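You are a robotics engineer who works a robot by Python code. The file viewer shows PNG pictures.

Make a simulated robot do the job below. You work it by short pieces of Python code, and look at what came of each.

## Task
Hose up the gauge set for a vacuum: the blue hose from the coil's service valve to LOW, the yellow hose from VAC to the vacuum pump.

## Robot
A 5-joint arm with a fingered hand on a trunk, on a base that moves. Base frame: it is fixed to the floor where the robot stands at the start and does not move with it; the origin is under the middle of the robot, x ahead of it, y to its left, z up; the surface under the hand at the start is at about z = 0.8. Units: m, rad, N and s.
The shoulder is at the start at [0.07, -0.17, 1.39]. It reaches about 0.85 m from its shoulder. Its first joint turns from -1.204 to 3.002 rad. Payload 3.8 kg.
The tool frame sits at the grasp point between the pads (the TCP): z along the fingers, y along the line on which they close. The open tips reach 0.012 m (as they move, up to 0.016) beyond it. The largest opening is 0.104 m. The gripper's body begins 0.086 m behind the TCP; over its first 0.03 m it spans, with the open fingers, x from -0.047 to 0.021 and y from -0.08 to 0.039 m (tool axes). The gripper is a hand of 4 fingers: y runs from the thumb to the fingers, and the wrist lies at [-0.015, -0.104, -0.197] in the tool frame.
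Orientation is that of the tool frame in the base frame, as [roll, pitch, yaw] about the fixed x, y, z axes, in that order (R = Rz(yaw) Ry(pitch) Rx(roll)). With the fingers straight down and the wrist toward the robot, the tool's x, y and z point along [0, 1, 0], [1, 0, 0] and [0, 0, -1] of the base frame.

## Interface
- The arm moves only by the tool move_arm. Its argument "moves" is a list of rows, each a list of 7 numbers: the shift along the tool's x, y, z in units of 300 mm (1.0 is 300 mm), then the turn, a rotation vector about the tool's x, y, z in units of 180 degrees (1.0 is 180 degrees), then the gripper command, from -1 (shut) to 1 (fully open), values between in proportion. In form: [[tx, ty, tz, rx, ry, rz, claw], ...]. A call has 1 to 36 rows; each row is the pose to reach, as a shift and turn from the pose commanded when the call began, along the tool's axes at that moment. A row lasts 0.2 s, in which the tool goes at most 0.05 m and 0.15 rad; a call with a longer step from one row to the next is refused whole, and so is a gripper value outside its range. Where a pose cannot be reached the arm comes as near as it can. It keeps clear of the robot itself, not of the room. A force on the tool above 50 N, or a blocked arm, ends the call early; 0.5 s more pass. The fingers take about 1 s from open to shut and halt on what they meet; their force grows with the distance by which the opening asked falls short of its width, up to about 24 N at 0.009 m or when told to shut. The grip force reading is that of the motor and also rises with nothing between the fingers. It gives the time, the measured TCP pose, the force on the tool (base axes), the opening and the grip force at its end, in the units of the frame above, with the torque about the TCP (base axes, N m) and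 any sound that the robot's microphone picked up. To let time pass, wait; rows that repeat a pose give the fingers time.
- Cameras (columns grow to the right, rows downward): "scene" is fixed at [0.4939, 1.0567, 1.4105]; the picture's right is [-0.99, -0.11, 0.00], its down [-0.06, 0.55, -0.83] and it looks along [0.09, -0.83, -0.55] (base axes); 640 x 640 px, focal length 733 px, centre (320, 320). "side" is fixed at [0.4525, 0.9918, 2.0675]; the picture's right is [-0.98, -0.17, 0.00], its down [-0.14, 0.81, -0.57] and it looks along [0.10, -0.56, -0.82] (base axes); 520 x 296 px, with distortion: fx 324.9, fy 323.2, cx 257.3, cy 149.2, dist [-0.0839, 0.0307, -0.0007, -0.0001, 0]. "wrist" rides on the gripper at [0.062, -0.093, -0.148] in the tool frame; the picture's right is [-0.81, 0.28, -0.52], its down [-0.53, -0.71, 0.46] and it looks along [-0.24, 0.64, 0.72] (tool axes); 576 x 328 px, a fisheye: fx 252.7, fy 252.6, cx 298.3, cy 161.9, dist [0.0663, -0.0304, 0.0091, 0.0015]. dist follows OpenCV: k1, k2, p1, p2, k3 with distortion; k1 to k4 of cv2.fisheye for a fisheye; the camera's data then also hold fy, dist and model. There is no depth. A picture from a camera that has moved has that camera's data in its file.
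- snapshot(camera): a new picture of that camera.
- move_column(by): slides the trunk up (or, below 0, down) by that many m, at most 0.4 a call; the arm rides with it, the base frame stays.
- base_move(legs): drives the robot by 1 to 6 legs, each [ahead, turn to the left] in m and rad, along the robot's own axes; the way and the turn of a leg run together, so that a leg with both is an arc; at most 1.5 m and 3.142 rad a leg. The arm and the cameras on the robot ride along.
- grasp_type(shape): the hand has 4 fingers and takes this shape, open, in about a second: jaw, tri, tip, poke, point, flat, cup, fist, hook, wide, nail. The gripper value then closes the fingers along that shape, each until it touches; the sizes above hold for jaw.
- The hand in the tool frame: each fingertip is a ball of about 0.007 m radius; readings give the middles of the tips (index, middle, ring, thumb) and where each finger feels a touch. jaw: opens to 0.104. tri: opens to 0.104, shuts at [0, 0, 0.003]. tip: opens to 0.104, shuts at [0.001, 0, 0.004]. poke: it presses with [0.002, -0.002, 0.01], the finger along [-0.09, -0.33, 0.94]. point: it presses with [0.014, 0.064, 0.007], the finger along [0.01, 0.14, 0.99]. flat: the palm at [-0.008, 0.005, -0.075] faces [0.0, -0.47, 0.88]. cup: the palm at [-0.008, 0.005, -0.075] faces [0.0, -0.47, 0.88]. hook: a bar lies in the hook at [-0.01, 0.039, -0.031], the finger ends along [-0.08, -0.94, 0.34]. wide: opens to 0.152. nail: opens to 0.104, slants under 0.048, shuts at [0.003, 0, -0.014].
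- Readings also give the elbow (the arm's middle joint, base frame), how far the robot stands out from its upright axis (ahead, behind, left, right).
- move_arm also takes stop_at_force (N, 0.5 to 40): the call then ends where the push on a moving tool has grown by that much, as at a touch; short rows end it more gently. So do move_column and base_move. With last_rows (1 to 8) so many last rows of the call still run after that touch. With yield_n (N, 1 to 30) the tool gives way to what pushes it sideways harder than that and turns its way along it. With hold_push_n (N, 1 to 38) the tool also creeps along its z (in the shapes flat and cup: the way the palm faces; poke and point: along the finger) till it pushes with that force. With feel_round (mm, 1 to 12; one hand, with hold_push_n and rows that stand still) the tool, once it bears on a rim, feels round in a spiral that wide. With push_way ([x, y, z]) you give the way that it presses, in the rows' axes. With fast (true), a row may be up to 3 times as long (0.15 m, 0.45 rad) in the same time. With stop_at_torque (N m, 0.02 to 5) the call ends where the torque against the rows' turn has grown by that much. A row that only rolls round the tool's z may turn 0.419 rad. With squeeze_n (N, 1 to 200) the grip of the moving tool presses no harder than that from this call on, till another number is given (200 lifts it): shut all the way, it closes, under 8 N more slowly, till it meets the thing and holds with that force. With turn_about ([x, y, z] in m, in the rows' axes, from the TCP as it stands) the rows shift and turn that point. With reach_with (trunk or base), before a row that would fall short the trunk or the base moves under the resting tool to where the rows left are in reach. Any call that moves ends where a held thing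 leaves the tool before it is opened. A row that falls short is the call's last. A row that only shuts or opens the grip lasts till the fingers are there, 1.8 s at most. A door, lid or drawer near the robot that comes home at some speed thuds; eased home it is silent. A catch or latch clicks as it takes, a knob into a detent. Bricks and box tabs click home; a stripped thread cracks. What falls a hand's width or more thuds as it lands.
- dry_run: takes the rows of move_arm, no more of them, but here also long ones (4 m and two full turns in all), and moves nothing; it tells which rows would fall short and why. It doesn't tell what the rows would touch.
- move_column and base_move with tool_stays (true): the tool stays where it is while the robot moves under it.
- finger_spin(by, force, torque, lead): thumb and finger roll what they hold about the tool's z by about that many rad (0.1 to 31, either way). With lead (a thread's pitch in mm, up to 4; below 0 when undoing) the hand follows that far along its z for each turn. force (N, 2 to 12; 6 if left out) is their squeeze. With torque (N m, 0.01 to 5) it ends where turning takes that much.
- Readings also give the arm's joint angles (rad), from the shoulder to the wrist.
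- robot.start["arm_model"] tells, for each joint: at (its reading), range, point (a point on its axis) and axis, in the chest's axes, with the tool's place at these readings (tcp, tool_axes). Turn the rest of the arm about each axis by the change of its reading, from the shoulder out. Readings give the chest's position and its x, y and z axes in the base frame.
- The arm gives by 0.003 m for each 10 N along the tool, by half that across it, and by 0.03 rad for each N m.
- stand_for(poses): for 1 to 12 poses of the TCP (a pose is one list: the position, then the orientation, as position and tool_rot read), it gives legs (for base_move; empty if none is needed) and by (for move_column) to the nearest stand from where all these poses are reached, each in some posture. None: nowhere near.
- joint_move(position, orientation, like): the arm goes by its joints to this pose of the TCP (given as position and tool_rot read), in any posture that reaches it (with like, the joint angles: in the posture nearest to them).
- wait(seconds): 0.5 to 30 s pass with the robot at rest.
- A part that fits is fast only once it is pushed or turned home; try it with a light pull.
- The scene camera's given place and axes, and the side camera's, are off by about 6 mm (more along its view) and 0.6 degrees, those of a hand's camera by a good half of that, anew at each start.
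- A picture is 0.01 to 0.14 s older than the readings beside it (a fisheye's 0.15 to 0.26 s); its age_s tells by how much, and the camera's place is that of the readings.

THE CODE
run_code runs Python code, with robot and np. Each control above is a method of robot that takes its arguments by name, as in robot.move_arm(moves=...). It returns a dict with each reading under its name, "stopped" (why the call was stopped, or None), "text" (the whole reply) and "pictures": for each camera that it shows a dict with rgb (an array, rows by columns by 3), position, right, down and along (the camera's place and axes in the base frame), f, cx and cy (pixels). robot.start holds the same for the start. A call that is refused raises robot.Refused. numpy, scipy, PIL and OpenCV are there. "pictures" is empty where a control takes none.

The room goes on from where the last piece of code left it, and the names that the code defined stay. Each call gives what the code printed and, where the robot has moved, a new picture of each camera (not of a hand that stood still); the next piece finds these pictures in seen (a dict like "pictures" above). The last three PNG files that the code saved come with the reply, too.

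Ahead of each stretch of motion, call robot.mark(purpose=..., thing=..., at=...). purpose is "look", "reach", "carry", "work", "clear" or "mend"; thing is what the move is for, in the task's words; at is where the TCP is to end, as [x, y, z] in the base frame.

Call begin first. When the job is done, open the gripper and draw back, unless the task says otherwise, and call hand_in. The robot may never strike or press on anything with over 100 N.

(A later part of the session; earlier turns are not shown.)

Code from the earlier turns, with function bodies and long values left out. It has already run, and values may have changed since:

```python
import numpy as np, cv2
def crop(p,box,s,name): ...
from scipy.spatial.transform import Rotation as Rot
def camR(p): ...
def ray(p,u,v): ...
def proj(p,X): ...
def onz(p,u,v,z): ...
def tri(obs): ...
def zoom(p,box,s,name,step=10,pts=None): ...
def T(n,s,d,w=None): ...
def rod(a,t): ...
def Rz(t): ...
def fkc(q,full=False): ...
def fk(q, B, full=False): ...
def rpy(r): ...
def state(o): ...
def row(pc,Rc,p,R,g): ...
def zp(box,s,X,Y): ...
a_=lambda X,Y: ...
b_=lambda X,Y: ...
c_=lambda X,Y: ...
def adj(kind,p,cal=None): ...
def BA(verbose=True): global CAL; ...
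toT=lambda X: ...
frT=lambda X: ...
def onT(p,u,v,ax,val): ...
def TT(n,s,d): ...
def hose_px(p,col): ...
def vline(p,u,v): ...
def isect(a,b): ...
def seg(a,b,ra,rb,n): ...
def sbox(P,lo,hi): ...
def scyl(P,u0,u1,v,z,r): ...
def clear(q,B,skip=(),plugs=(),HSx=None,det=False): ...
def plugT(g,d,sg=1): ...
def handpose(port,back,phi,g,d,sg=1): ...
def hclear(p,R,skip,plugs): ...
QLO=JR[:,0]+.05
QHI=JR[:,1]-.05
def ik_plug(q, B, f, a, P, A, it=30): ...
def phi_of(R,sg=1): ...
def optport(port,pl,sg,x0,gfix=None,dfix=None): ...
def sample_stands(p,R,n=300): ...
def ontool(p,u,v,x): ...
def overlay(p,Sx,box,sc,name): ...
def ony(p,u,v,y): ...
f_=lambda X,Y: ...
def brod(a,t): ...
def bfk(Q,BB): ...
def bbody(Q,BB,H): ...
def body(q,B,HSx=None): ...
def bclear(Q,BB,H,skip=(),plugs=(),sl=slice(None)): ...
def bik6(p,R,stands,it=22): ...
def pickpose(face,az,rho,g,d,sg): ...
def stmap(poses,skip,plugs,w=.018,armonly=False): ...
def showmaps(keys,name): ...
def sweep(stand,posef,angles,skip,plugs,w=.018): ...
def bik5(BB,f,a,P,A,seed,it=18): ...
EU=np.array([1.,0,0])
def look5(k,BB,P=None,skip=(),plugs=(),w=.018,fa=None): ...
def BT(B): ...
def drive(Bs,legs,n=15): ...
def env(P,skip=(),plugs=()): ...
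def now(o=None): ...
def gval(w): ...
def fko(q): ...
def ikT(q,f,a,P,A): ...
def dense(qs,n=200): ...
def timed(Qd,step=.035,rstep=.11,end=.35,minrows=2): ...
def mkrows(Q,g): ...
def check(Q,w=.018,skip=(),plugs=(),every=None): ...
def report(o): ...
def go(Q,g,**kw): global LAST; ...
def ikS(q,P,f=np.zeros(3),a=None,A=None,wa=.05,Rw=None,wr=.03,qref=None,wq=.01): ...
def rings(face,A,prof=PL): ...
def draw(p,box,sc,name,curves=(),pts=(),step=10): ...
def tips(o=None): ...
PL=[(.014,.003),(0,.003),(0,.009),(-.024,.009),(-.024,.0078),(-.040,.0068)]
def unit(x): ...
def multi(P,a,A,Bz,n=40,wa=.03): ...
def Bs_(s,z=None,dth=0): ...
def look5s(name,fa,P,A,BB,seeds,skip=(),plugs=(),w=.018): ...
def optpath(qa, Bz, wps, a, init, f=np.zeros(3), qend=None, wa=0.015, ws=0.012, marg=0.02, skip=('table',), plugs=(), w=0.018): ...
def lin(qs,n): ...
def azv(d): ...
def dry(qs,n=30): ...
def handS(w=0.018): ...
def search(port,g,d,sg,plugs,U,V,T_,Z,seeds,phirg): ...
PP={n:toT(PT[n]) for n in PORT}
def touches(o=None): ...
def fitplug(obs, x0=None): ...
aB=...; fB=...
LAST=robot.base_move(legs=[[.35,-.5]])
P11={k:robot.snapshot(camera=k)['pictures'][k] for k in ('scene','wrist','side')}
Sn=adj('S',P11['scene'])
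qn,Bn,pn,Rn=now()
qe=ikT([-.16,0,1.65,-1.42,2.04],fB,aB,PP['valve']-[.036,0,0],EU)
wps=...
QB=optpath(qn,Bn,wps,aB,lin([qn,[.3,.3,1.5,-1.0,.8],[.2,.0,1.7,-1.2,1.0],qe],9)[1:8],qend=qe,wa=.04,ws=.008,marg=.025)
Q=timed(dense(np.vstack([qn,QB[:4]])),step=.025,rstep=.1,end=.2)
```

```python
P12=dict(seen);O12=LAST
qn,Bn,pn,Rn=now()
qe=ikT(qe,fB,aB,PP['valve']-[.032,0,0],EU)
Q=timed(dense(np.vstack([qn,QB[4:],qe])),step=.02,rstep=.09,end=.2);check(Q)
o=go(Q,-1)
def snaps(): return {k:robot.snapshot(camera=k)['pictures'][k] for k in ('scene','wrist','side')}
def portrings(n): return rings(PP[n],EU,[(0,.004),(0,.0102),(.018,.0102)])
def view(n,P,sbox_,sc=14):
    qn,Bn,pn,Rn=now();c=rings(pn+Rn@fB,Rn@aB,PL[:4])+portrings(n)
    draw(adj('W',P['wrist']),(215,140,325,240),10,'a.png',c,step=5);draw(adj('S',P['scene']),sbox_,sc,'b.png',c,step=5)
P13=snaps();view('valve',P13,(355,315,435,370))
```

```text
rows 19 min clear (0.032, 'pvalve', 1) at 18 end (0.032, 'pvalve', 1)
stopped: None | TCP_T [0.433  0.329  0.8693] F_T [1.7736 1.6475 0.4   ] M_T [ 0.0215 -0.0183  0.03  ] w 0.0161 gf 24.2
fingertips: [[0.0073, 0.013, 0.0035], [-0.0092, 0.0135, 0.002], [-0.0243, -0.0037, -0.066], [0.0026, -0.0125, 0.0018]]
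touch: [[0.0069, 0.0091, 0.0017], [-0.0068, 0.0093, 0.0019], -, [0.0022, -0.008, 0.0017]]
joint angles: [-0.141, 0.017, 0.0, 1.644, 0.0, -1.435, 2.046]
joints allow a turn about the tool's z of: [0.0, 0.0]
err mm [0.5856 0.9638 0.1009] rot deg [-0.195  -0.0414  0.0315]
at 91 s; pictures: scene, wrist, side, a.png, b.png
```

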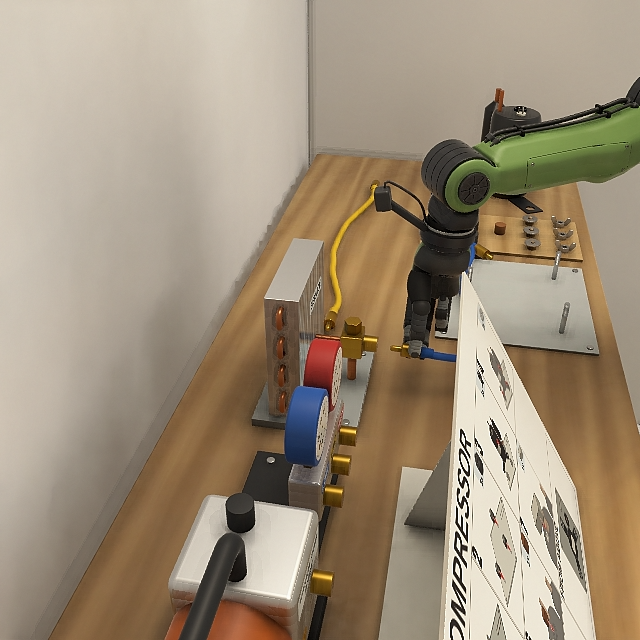

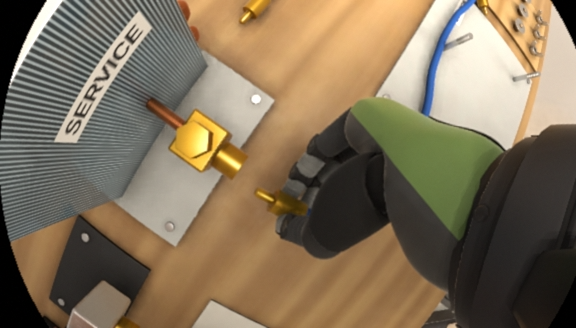

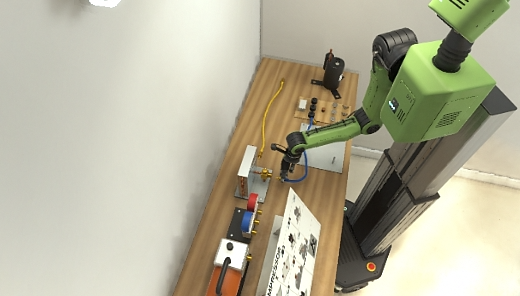

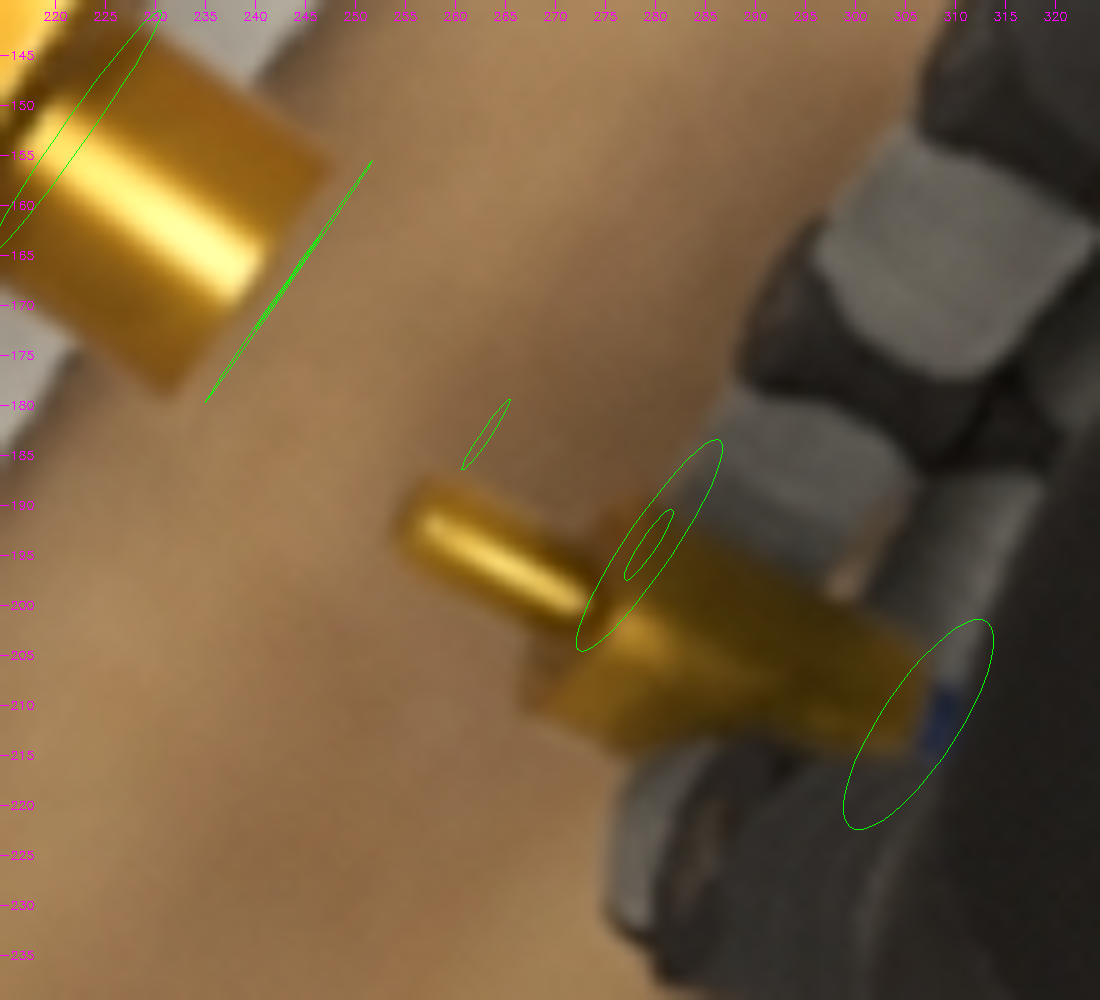

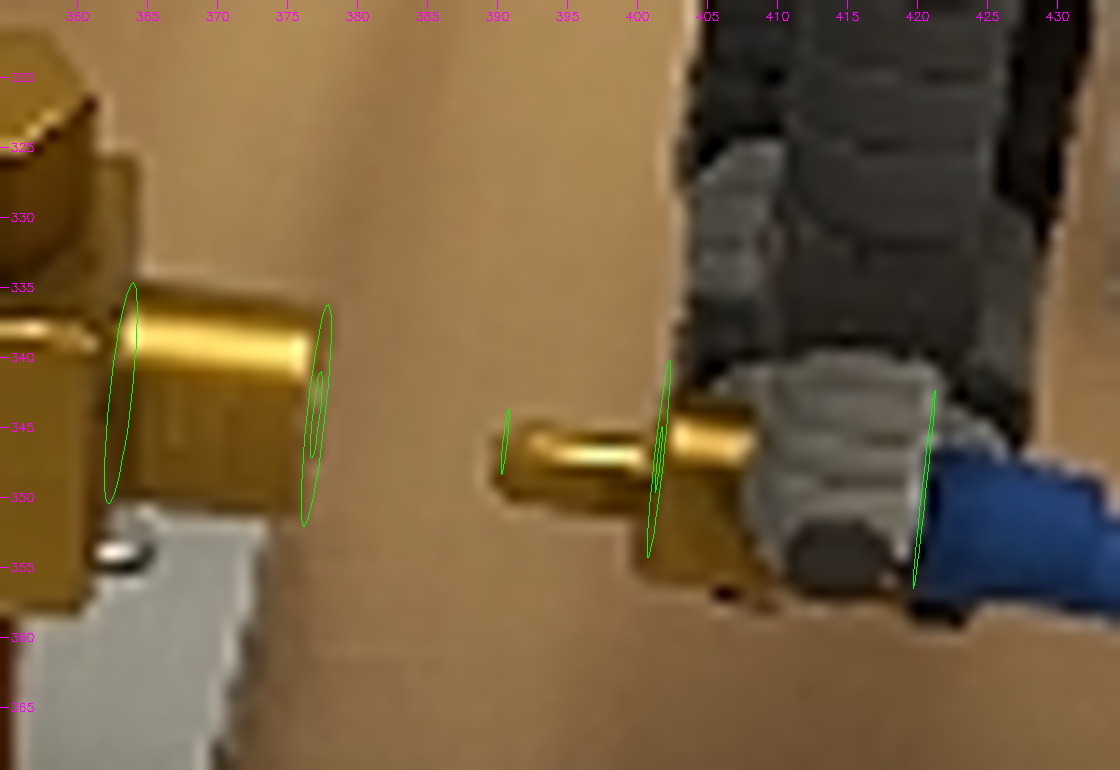

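```python
W=adj('W',P13['wrist']);S=adj('S',P13['scene'])
print(PL)
fB,aB=fitplug([(W,.014,(255,190.7)),(W,0,(271,199.5)),(W,-.024,(303,212.5)),(S,.014,(389.7,347.3)),(S,0,(400.8,348.8))])
qn,Bn,pn,Rn=now();print('face T',pn+Rn@fB,'axis T',Rn@aB)
X,e=tri([(W,239.3,168),(S,376.7,343.3)]);print('mouth',toT(X),e, PP['valve'])
X,e=tri([(W,255,190.7),(S,389.7,347.3)]);print('tip',toT(X),e)
view('valve',P13,(360,320,430,380))
```

```text
[(0.014, 0.003), (0, 0.003), (0, 0.009), (-0.024, 0.009), (-0.024, 0.0078), (-0.04, 0.0068)]
f [ 0.0184 -0.0017  0.0002] a [ 0.9937 -0.0804  0.0783] res [-0.1  0.4  1.9 -0.1 -0.6  0.1 -1.1  0.5 -1.1 -0.2]
face T [0.4513 0.3312 0.8714] axis T [0.9869 0.1514 0.056 ]
mouth [0.4821 0.3262 0.8719] [array([1.1, 0.6]), array([-0.7, -0. ])] [0.4808 0.3246 0.8696]
tip [0.4645 0.3329 0.8727] [array([0.9, 0.5]), array([-0.6,  0.1])]
at 91 s; pictures: a.png, b.png
```

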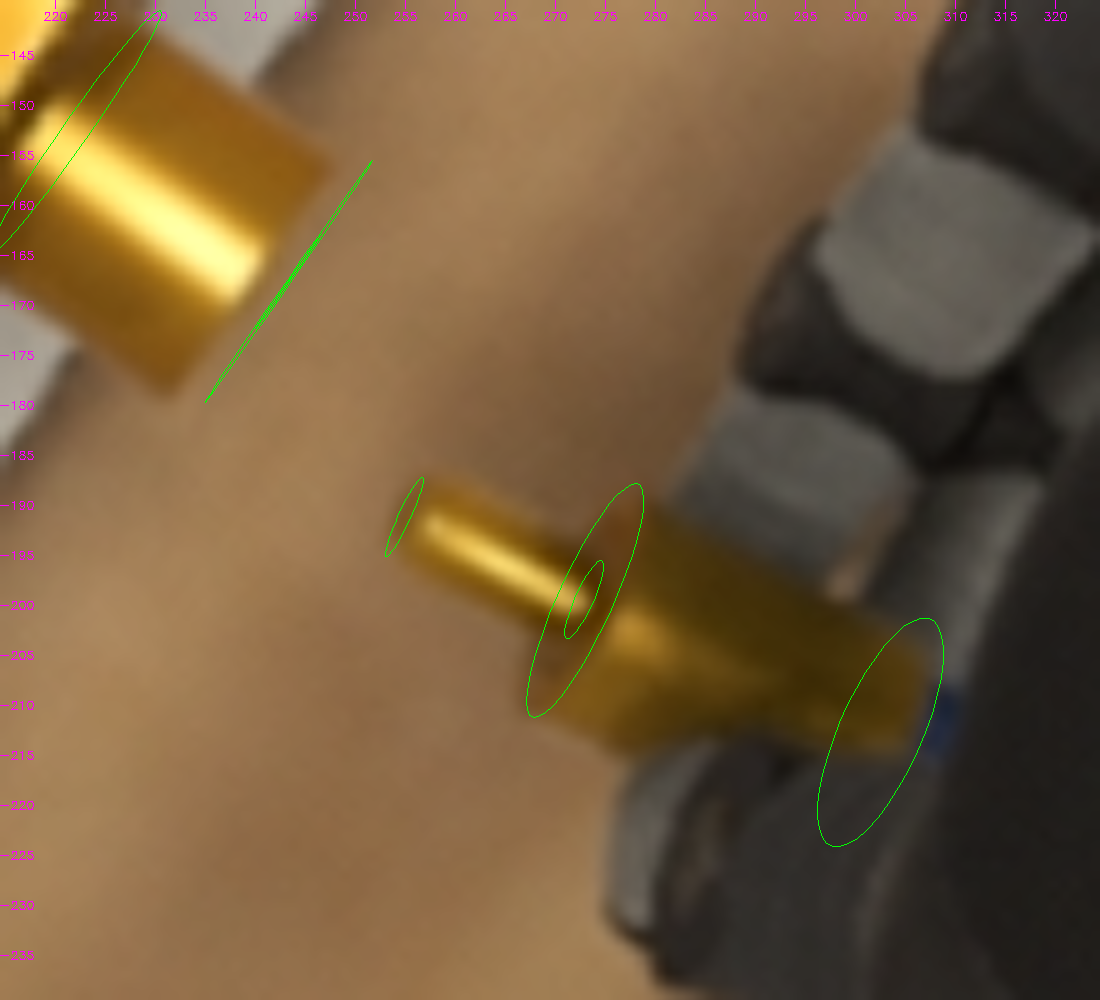

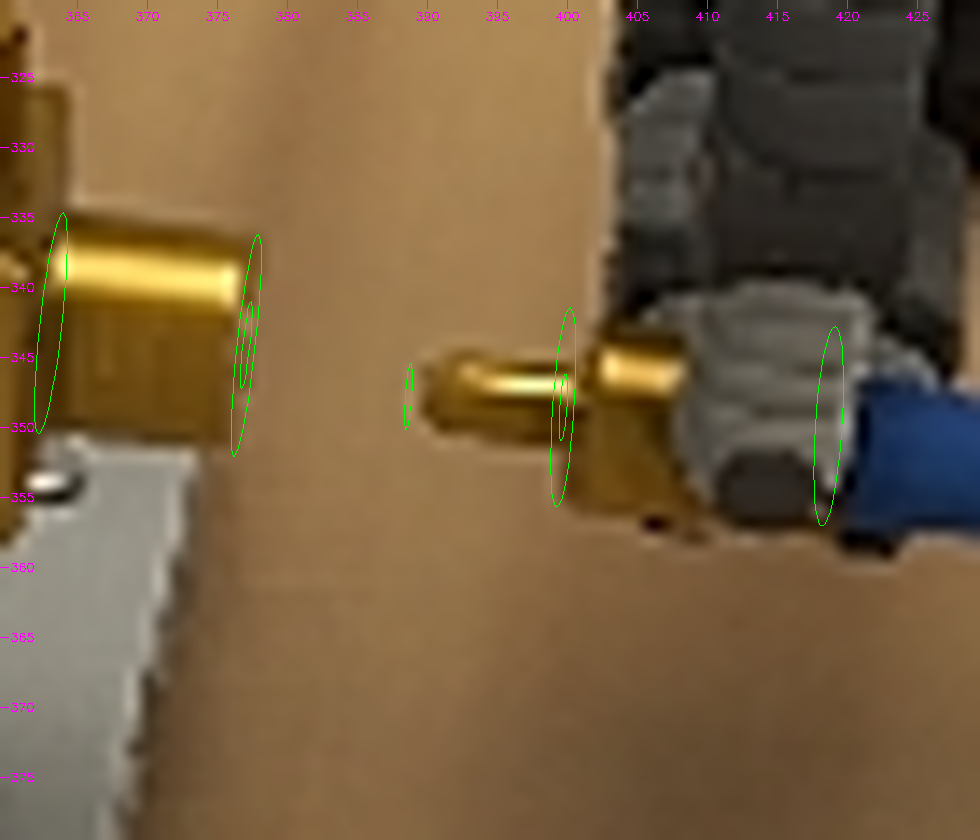

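```python
MV=toT(tri([(W,239.3,168),(S,376.7,343.3)])[0])
tipX=toT(tri([(W,255,190.7),(S,389.7,347.3)])[0])
fB=Rn.T@(tipX-pn)-aB*.014;print(fB)
qs=[qn]
for s in (-.026,-.019,-.014,-.007,0):
    q=ikT(qs[-1],fB,aB,MV+EU*s,EU);qs.append(q);p,R=fko(q);print(s,np.round(q,3),np.round(p,4),np.round(R[:,2],2),clear(q,Bn,('table',),(),handS(.018),True))
print(QLO,QHI)
```

```text
[ 0.0179 -0.0017 -0.0004]
-0.026 [-0.102  0.016  1.618 -1.51   2.197] [0.4382 0.3271 0.8703] [ 0.08  0.59 -0.81] [(0.0286, 'pvalve', 0), (0.046, 'vbody', 0), (0.0584, 'cplate', 0), (0.0766, 'coil', 45)]
-0.019 [-0.083  0.021  1.599 -1.514  2.197] [0.4452 0.3271 0.8703] [ 0.08  0.58 -0.81] [(0.0217, 'pvalve', 0), (0.039, 'vbody', 0), (0.0541, 'cplate', 0), (0.0724, 'coil', 45)]
-0.014 [-0.068  0.026  1.585 -1.516  2.197] [0.4502 0.3271 0.8703] [ 0.08  0.58 -0.81] [(0.0167, 'pvalve', 0), (0.034, 'vbody', 0), (0.0513, 'cplate', 0), (0.0695, 'coil', 45)]
-0.007 [-0.048  0.031  1.565 -1.519  2.197] [0.4572 0.327  0.8703] [ 0.08  0.57 -0.82] [(0.0098, 'pvalve', 0), (0.027, 'vbody', 0), (0.0479, 'cplate', 0), (0.0658, 'coil', 45)]
0 [-0.028  0.037  1.544 -1.521  2.196] [0.4642 0.327  0.8703] [ 0.08  0.57 -0.82] [(0.003, 'pvalve', 0), (0.02, 'vbody', 0), (0.0453, 'cplate', 0), (0.0626, 'coil', 45)]
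[-1.1019 -0.15    0.0849 -1.9571 -2.952 ] [2.9171 2.5156 2.4633 1.9571 2.952 ]
at 91 s; pictures: none, as the robot has not moved
```

```python
robot.mark(purpose='carry',thing='blue hose',at=[float(x) for x in frT(fko(qs[-1])[0])])
Q=timed(dense(qs[:3]),step=.006,rstep=.04);check(Q,skip=('table',))
go(Q,-1,stop_at_force=6)
P14=snaps();view('valve',P14,(360,320,430,380))
```

```text
rows 8 min clear (0.0217, 'pvalve', 0) at 7 end (0.0217, 'pvalve', 0)
stopped: None | TCP_T [0.4442 0.3276 0.8701] F_T [-0.0768  2.2009 -0.6   ] M_T [ 0.0024 -0.0299  0.06  ] w 0.016 gf 23.8
fingertips: [[0.008, 0.0127, 0.0029], [-0.0092, 0.0135, 0.002], [-0.0243, -0.0037, -0.066], [0.0015, -0.0115, 0.0019]]
touch: [[0.0065, 0.0087, 0.0033], [-0.0078, 0.0099, 0.0024], -, [0.0011, -0.0079, 0.0025]]
joint angles: [-0.082, 0.021, 0.0, 1.602, 0.0, -1.518, 2.194]
joints allow a turn about the tool's z of: [0.0, 0.0]
err mm [-1.0239  0.5126 -0.1777] rot deg [-0.0034  0.1835  0.1473]
at 93 s; pictures: scene, wrist, side, a.png, b.png
```

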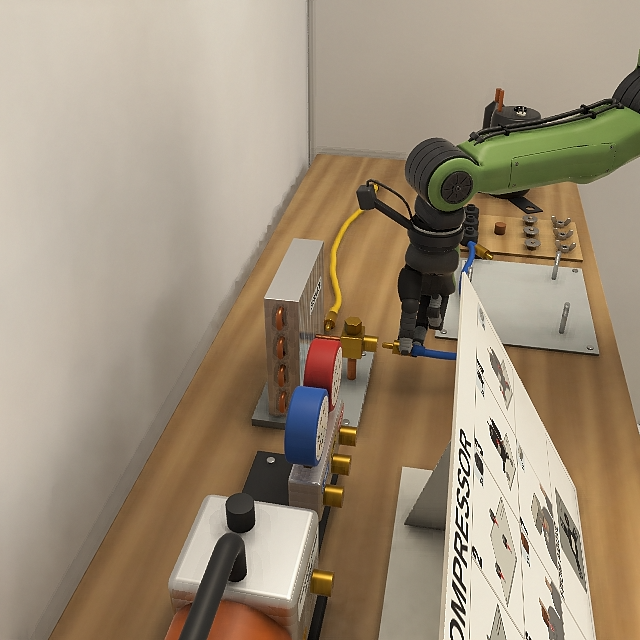

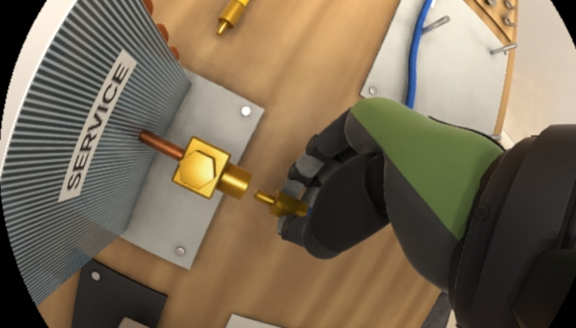

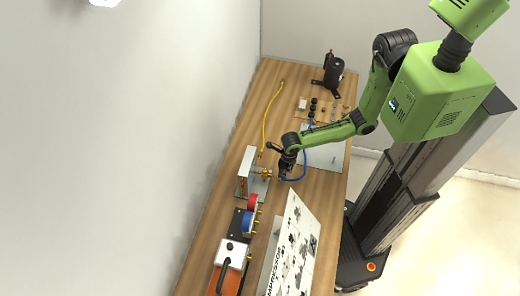

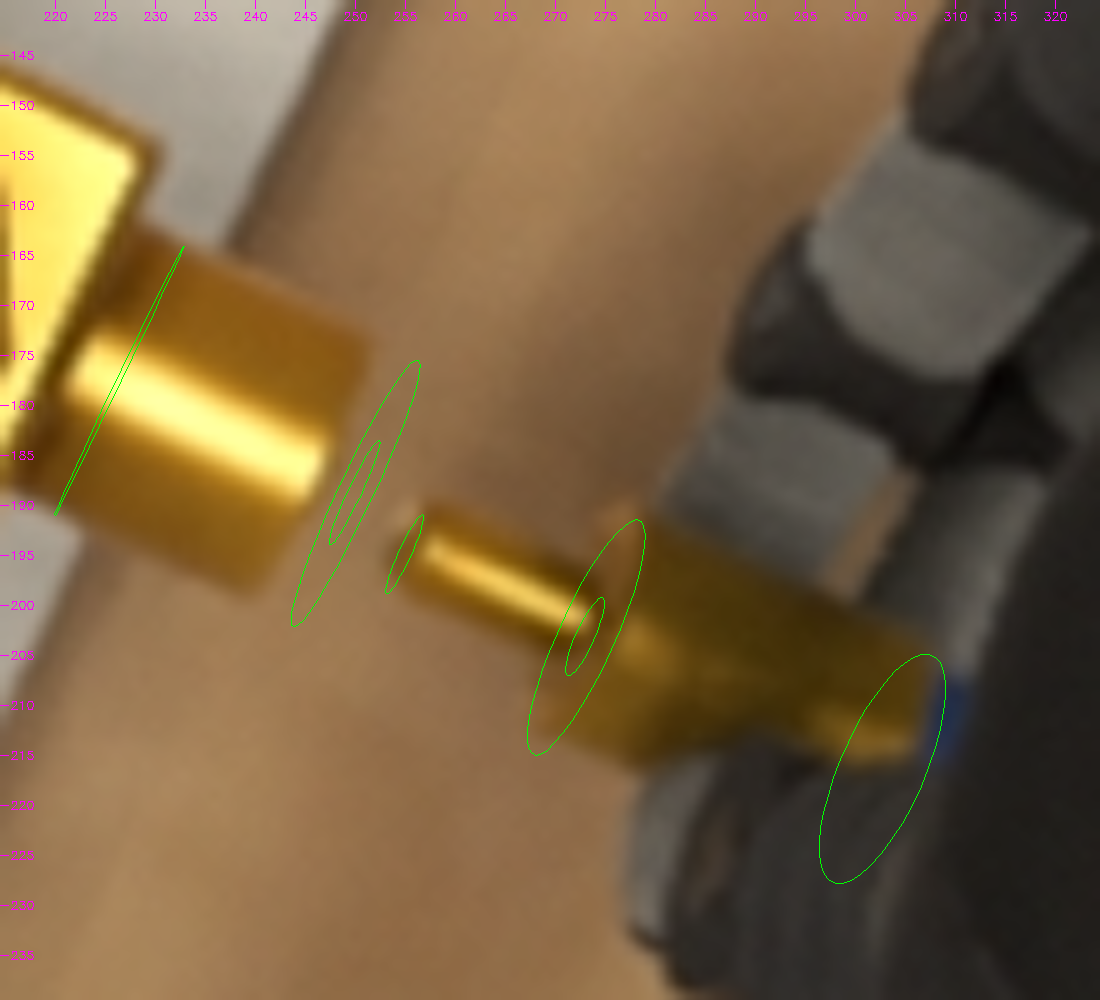

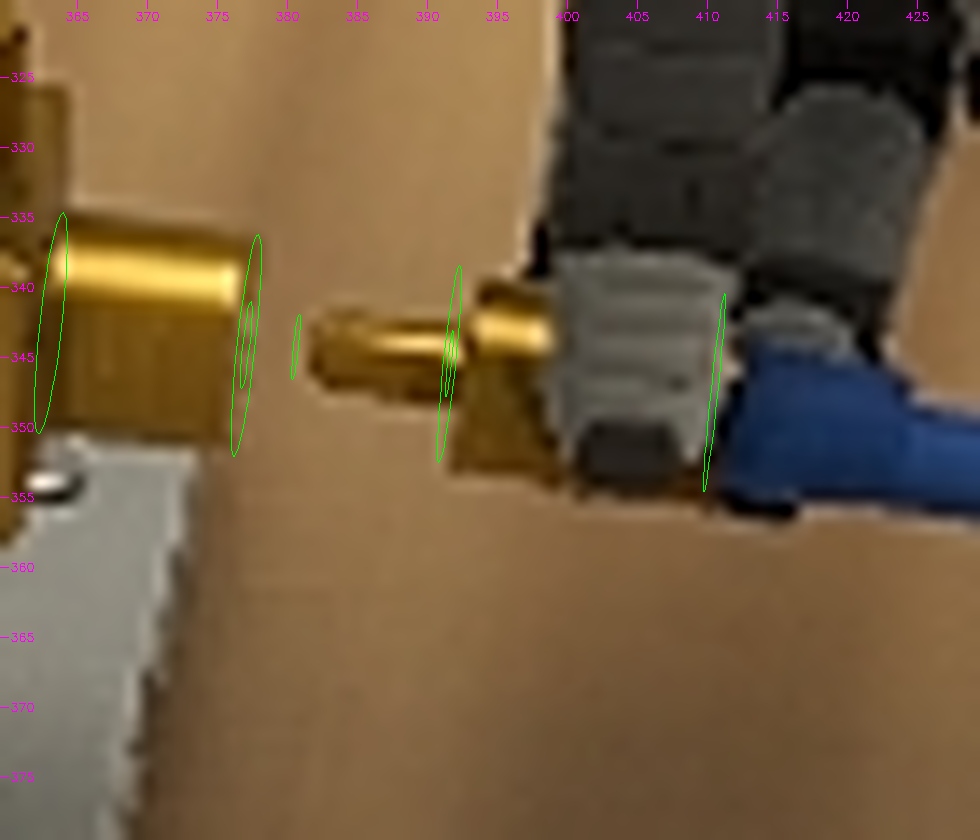

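```python
W=adj('W',P14['wrist']);S=adj('S',P14['scene'])
M,e=tri([(W,246,186.5),(S,376.7,343.3)]);M=toT(M);print('mouth',M,e)
X,e=tri([(W,253.7,192.3),(S,381.6,344.6)]);X=toT(X);print('tip',X,e,'diff mm',(M-X)*1e3)
X2,e=tri([(W,271,200.7),(S,392.3,346.2)]);X2=toT(X2);print('face',X2,e,unit(X-X2))
r=robot.snapshot(camera='wrist');print(r.keys());print(r['text'])
print(toT(P14['wrist']['position']),toT(LAST['pictures']['wrist']['position']))
```

```text
mouth [0.4827 0.3241 0.8703] [array([1.8, 0.6]), array([-1. ,  0.1])]
tip [0.4761 0.3255 0.87  ] [array([1.7, 0.5]), array([-1. ,  0.1])] diff mm [ 6.5487 -1.3937  0.2164]
face [0.4624 0.3258 0.8695] [array([1.7, 0.5]), array([-1. ,  0.2])] [ 0.9991 -0.0211  0.0374]
dict_keys(['stopped', 'text', 'taken', 'pictures'])
taken
Traceback (most recent call last):
  File "code80", line 6, in <module>
    print(toT(P14['wrist']['position']),toT(LAST['pictures']['wrist']['position']))
                                            ~~~~~~~~~~~~~~~~^^^^^^^^^
KeyError: 'wrist'
at 93 s; pictures: none, as the robot has not moved
```

```python
qn,Bn,pn,Rn=now();F0=pn+Rn@fB;A0=Rn@aB
qs=[qn]
for d in ([.004,-.0014,.0002],[.0065,-.0014,.0002],[.014,-.0014,.0002],[.0225,-.0014,.0002]):
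    qs.append(ikT(qs[-1],fB,aB,F0+d,A0))
robot.mark(purpose='work',thing='blue hose into the service valve',at=[float(x) for x in frT(fko(qs[-1])[0])])
Q=timed(dense(qs),step=.003,rstep=.04);print(len(Q))
go(Q,-1,stop_at_force=9)
P15=snaps();view('valve',P15,(360,320,430,380))
```

```text
10
stopped: stopped in row 10: the force on the tool changed by as much as was asked; the commanded pose now lies on the row's line, as far along as the tool got | TCP_T [0.4587 0.3245 0.8702] F_T [-4.0673  0.676   0.    ] M_T [0.01   0.0008 0.04  ] w 0.0159 gf 24.3
fingertips: [[0.008, 0.0127, 0.0029], [-0.0089, 0.0135, 0.0024], [-0.0243, -0.0037, -0.066], [-0.0003, -0.0115, 0.0007]]
touch: [[0.0063, 0.0089, 0.0027], [-0.0075, 0.0102, 0.0023], -, [0.0016, -0.0068, 0.0022]]
joint angles: [-0.037, 0.035, 0.0, 1.552, 0.0, -1.527, 2.197]
joints allow a turn about the tool's z of: [0.0, 0.0]
stopped in row 10: the force on the tool changed by as much as was asked; the commanded pose now lies on the row's line, as far along as the tool got
err mm [-8.0089 -1.6103 -0.0801] rot deg [ 0.251   0.3488 -0.1347]
at 95 s; pictures: scene, wrist, side, a.png, b.png
```

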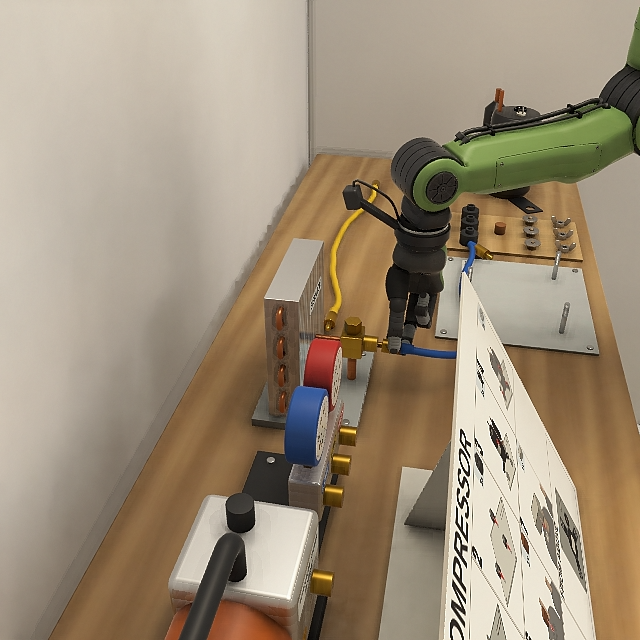

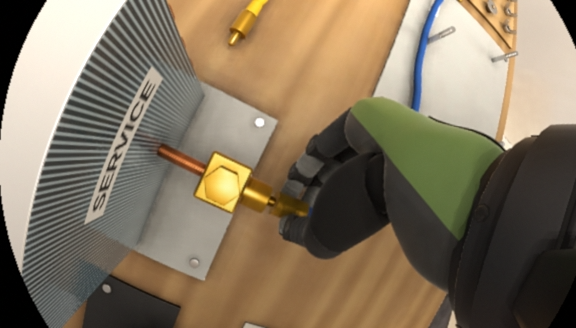

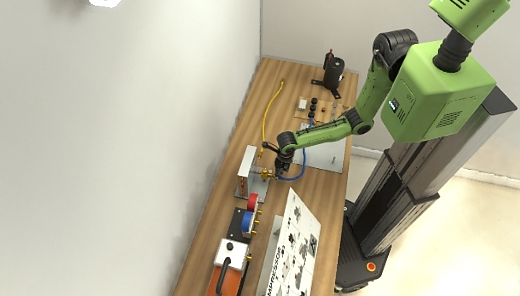

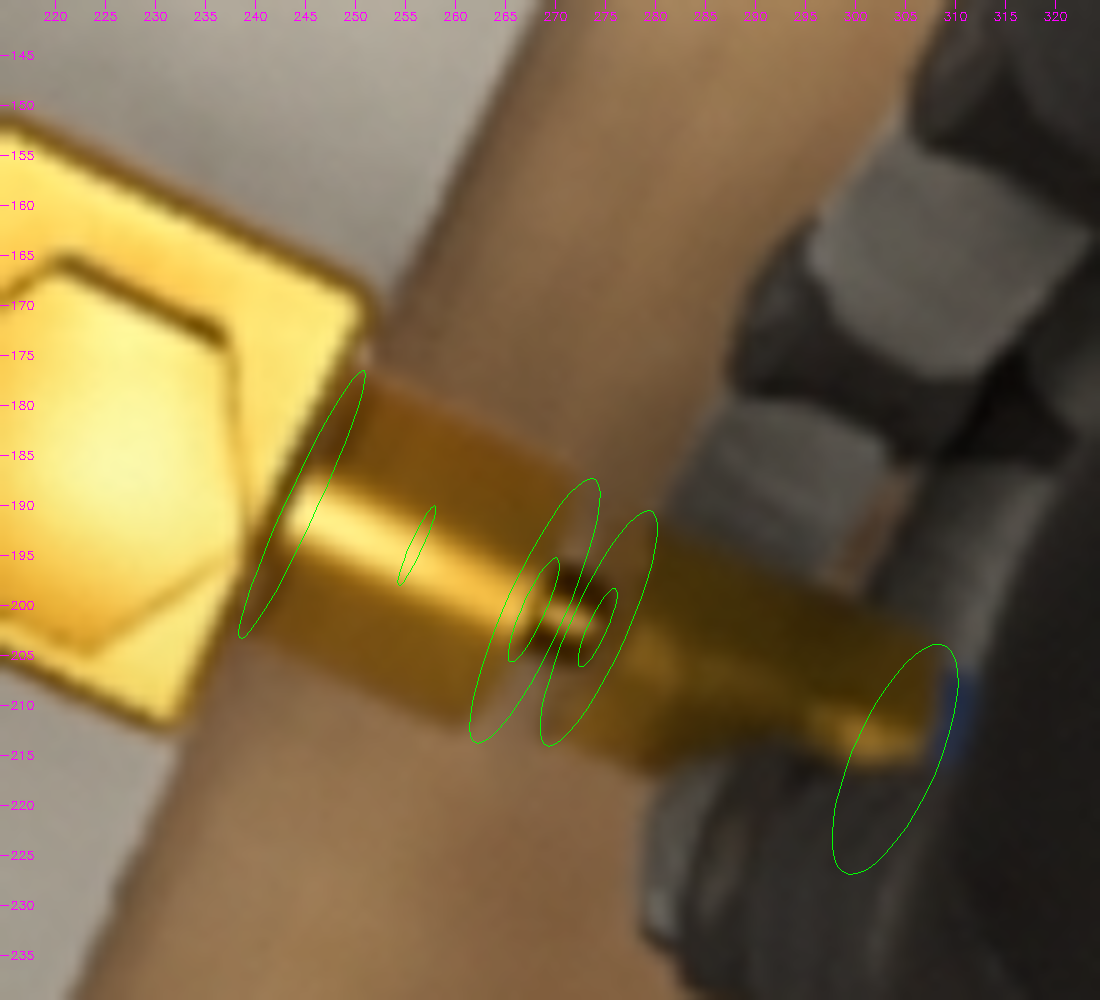

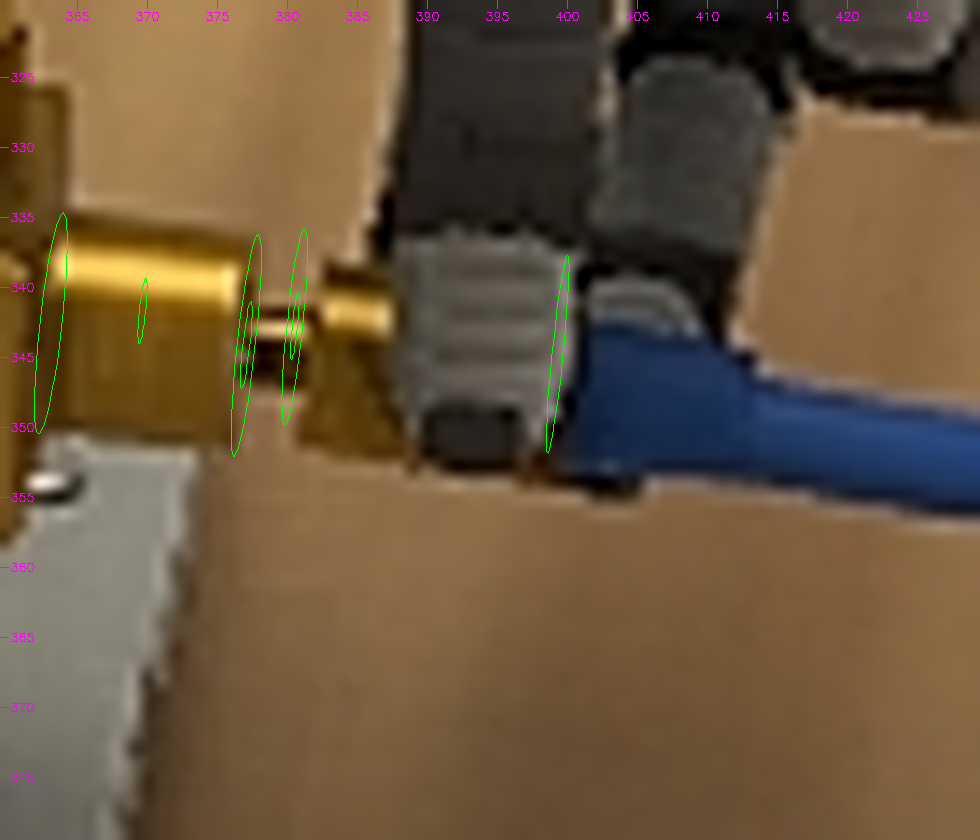

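```python
qn,Bn,pn,Rn=now();F0=pn+Rn@fB;A0=Rn@aB
qs=[qn]
for d in ([.006,0,0],[.012,0,0]):
    qs.append(ikT(qs[-1],fB,aB,F0+d,A0))
Q=timed(dense(qs),step=.002,rstep=.04);print(len(Q))
go(Q,-1,stop_at_force=20)
P16=snaps();view('valve',P16,(360,320,430,380))
```

```text
8
stopped: None | TCP_T [0.4615 0.324  0.8709] F_T [-16.8994   3.0545   0.3   ] M_T [ 0.0219  0.1021 -0.07  ] w 0.0156 gf 23.6
fingertips: [[0.008, 0.0136, 0.0034], [-0.0112, 0.0148, 0.0036], [-0.0243, -0.0037, -0.066], [-0.0031, -0.0108, 0.001]]
touch: [[0.0071, 0.0091, 0.0024], [-0.0075, 0.0113, 0.0027], -, [-0.0021, -0.0067, 0.0024]]
joint angles: [-0.012, 0.04, 0.0, 1.524, 0.0, -1.545, 2.196]
joints allow a turn about the tool's z of: [0.0, 0.0]
err mm [-9.1448 -0.5555  0.709 ] rot deg [-0.1939  0.6075 -0.0127]
at 98 s; pictures: scene, wrist, side, a.png, b.png
```

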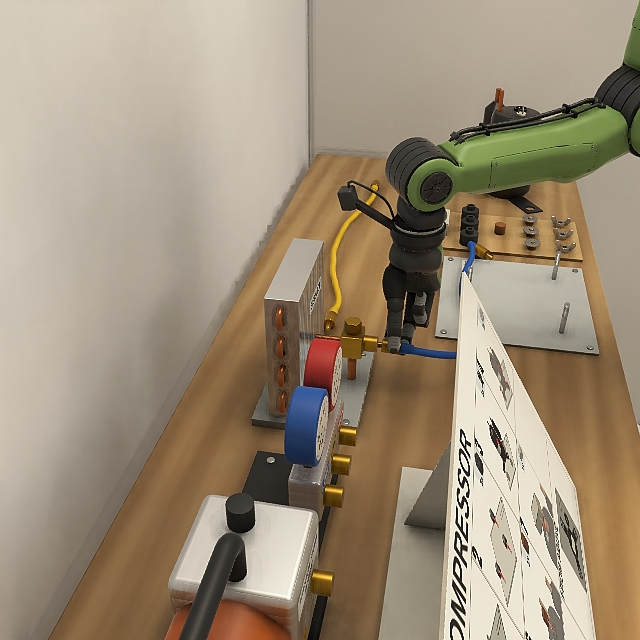

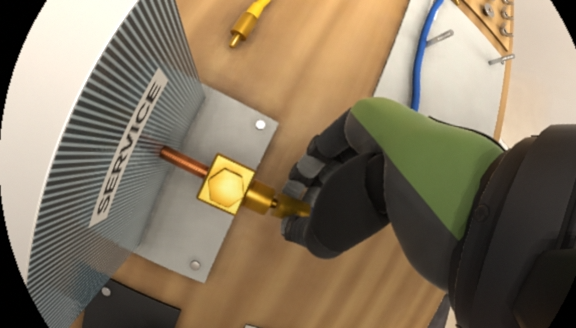

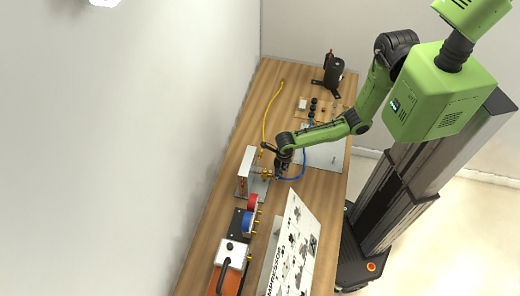

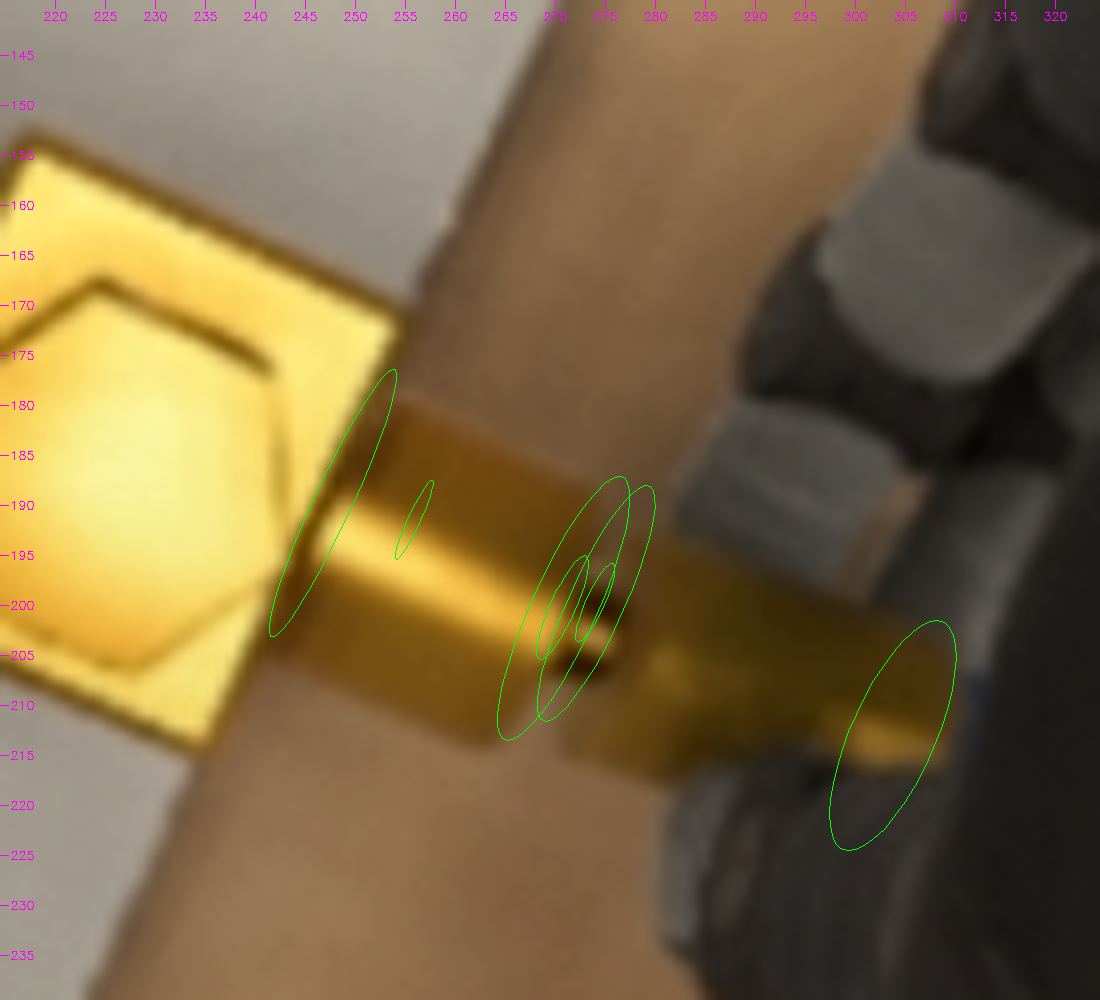

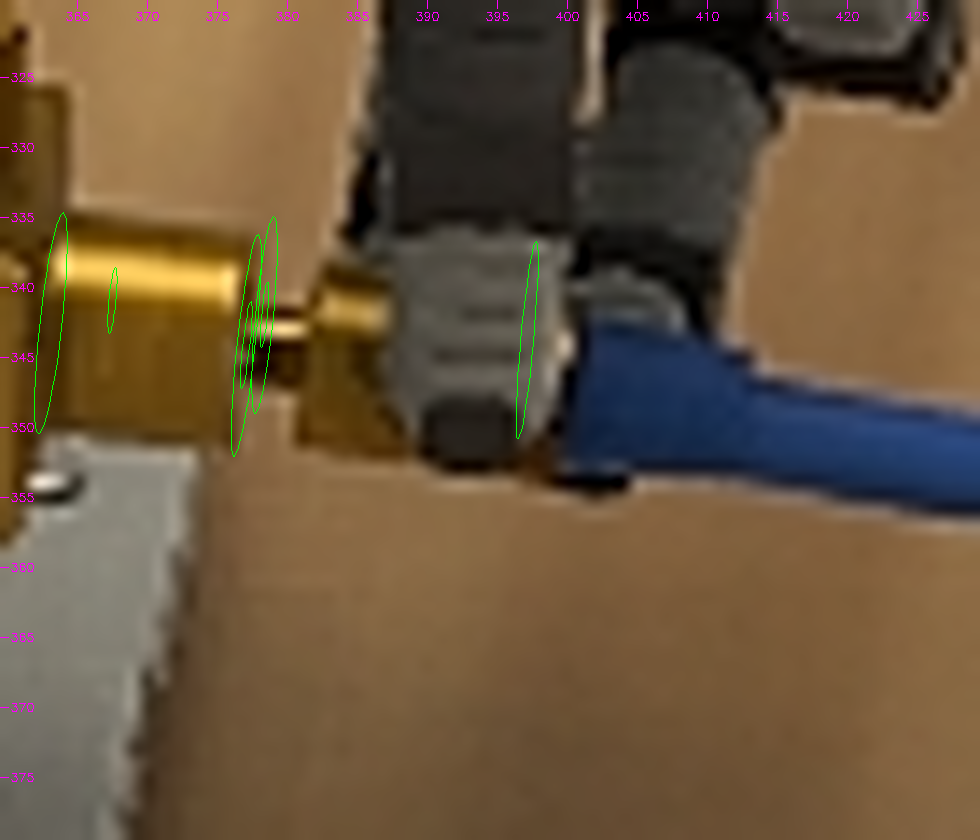

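```python
print(LAST['text'])
qn,Bn,pn,Rn=now();print(np.round(Rn,2))
f0=np.array([0,.0,0.]);A0=Rn@aB
A1=Rot.from_rotvec(Rn[:,2]*np.radians(2)).apply(A0)
q1=ikT(qn,f0,aB,pn-Rn[:,1]*.004+EU*.0003,A1)
Q=timed(dense([qn,q1]),step=.001,rstep=.02);print(len(Q))
go(Q,-1)
P17=snaps();view('valve',P17,(360,320,430,380))
```

```text
t: 97.6
position: [0.486, 0.2859, 0.8709]
tool_rot: [-2.548, 0.0, -0.191]
force: [-16.6, 4.4, 0.3]
moment: [0.03, 0.1, -0.07]
gripper_width: 0.0156
gripper_force: 23.6
shape: tri
fingertips: [[0.008, 0.0136, 0.0034], [-0.0112, 0.0148, 0.0036], [-0.0243, -0.0037, -0.066], [-0.0031, -0.0108, 0.001]]
touch: [[0.0071, 0.0091, 0.0024], [-0.0075, 0.0113, 0.0027], -, [-0.0021, -0.0067, 0.0024]]
joint angles: [-0.012, 0.04, 0.0, 1.524, 0.0, -1.545, 2.196]
elbow: [0.2139, 0.1491, 1.138]
joints allow a turn about the tool's z of: [0.0, 0.0]
trunk travel left (down, up): [-0.93, 0.01]
robot x, y, heading: [0.0507, 0.2742, 0.432]
stands out: [0.468, 0.272, 0.309, 0.309]
chest position: [0.0473, 0.2759, 1.4773]
chest axes: [[0.908, 0.4189, 0.0021], [-0.4189, 0.908, -0.0015], [-0.0026, 0.0005, 1.0]]
[[ 0.99 -0.09  0.06]
 [-0.11 -0.82  0.56]
 [-0.   -0.56 -0.83]]
6
stopped: None | TCP_T [0.4662 0.3281 0.8731] F_T [-10.2267  -1.3244  -3.4   ] M_T [-0.018   0.0989 -0.04  ] w 0.0154 gf 23.7
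fingertips: [[0.0087, 0.0137, 0.0028], [-0.0112, 0.0148, 0.0036], [-0.0243, -0.0037, -0.066], [-0.002, -0.0096, 0.0006]]
touch: [[0.0072, 0.0105, 0.0029], [-0.0094, 0.013, 0.0028], -, [-0.0011, -0.0058, 0.0021]]
joint angles: [0.01, 0.038, 0.0, 1.508, 0.0, -1.576, 2.222]
joints allow a turn about the tool's z of: [0.0, 0.0]
heard: snap
err mm [ 4.0128  0.8933 -0.0374] rot deg [-0.2196  0.1079 -0.0653]
at 99 s; pictures: scene, wrist, side, a.png, b.png
```

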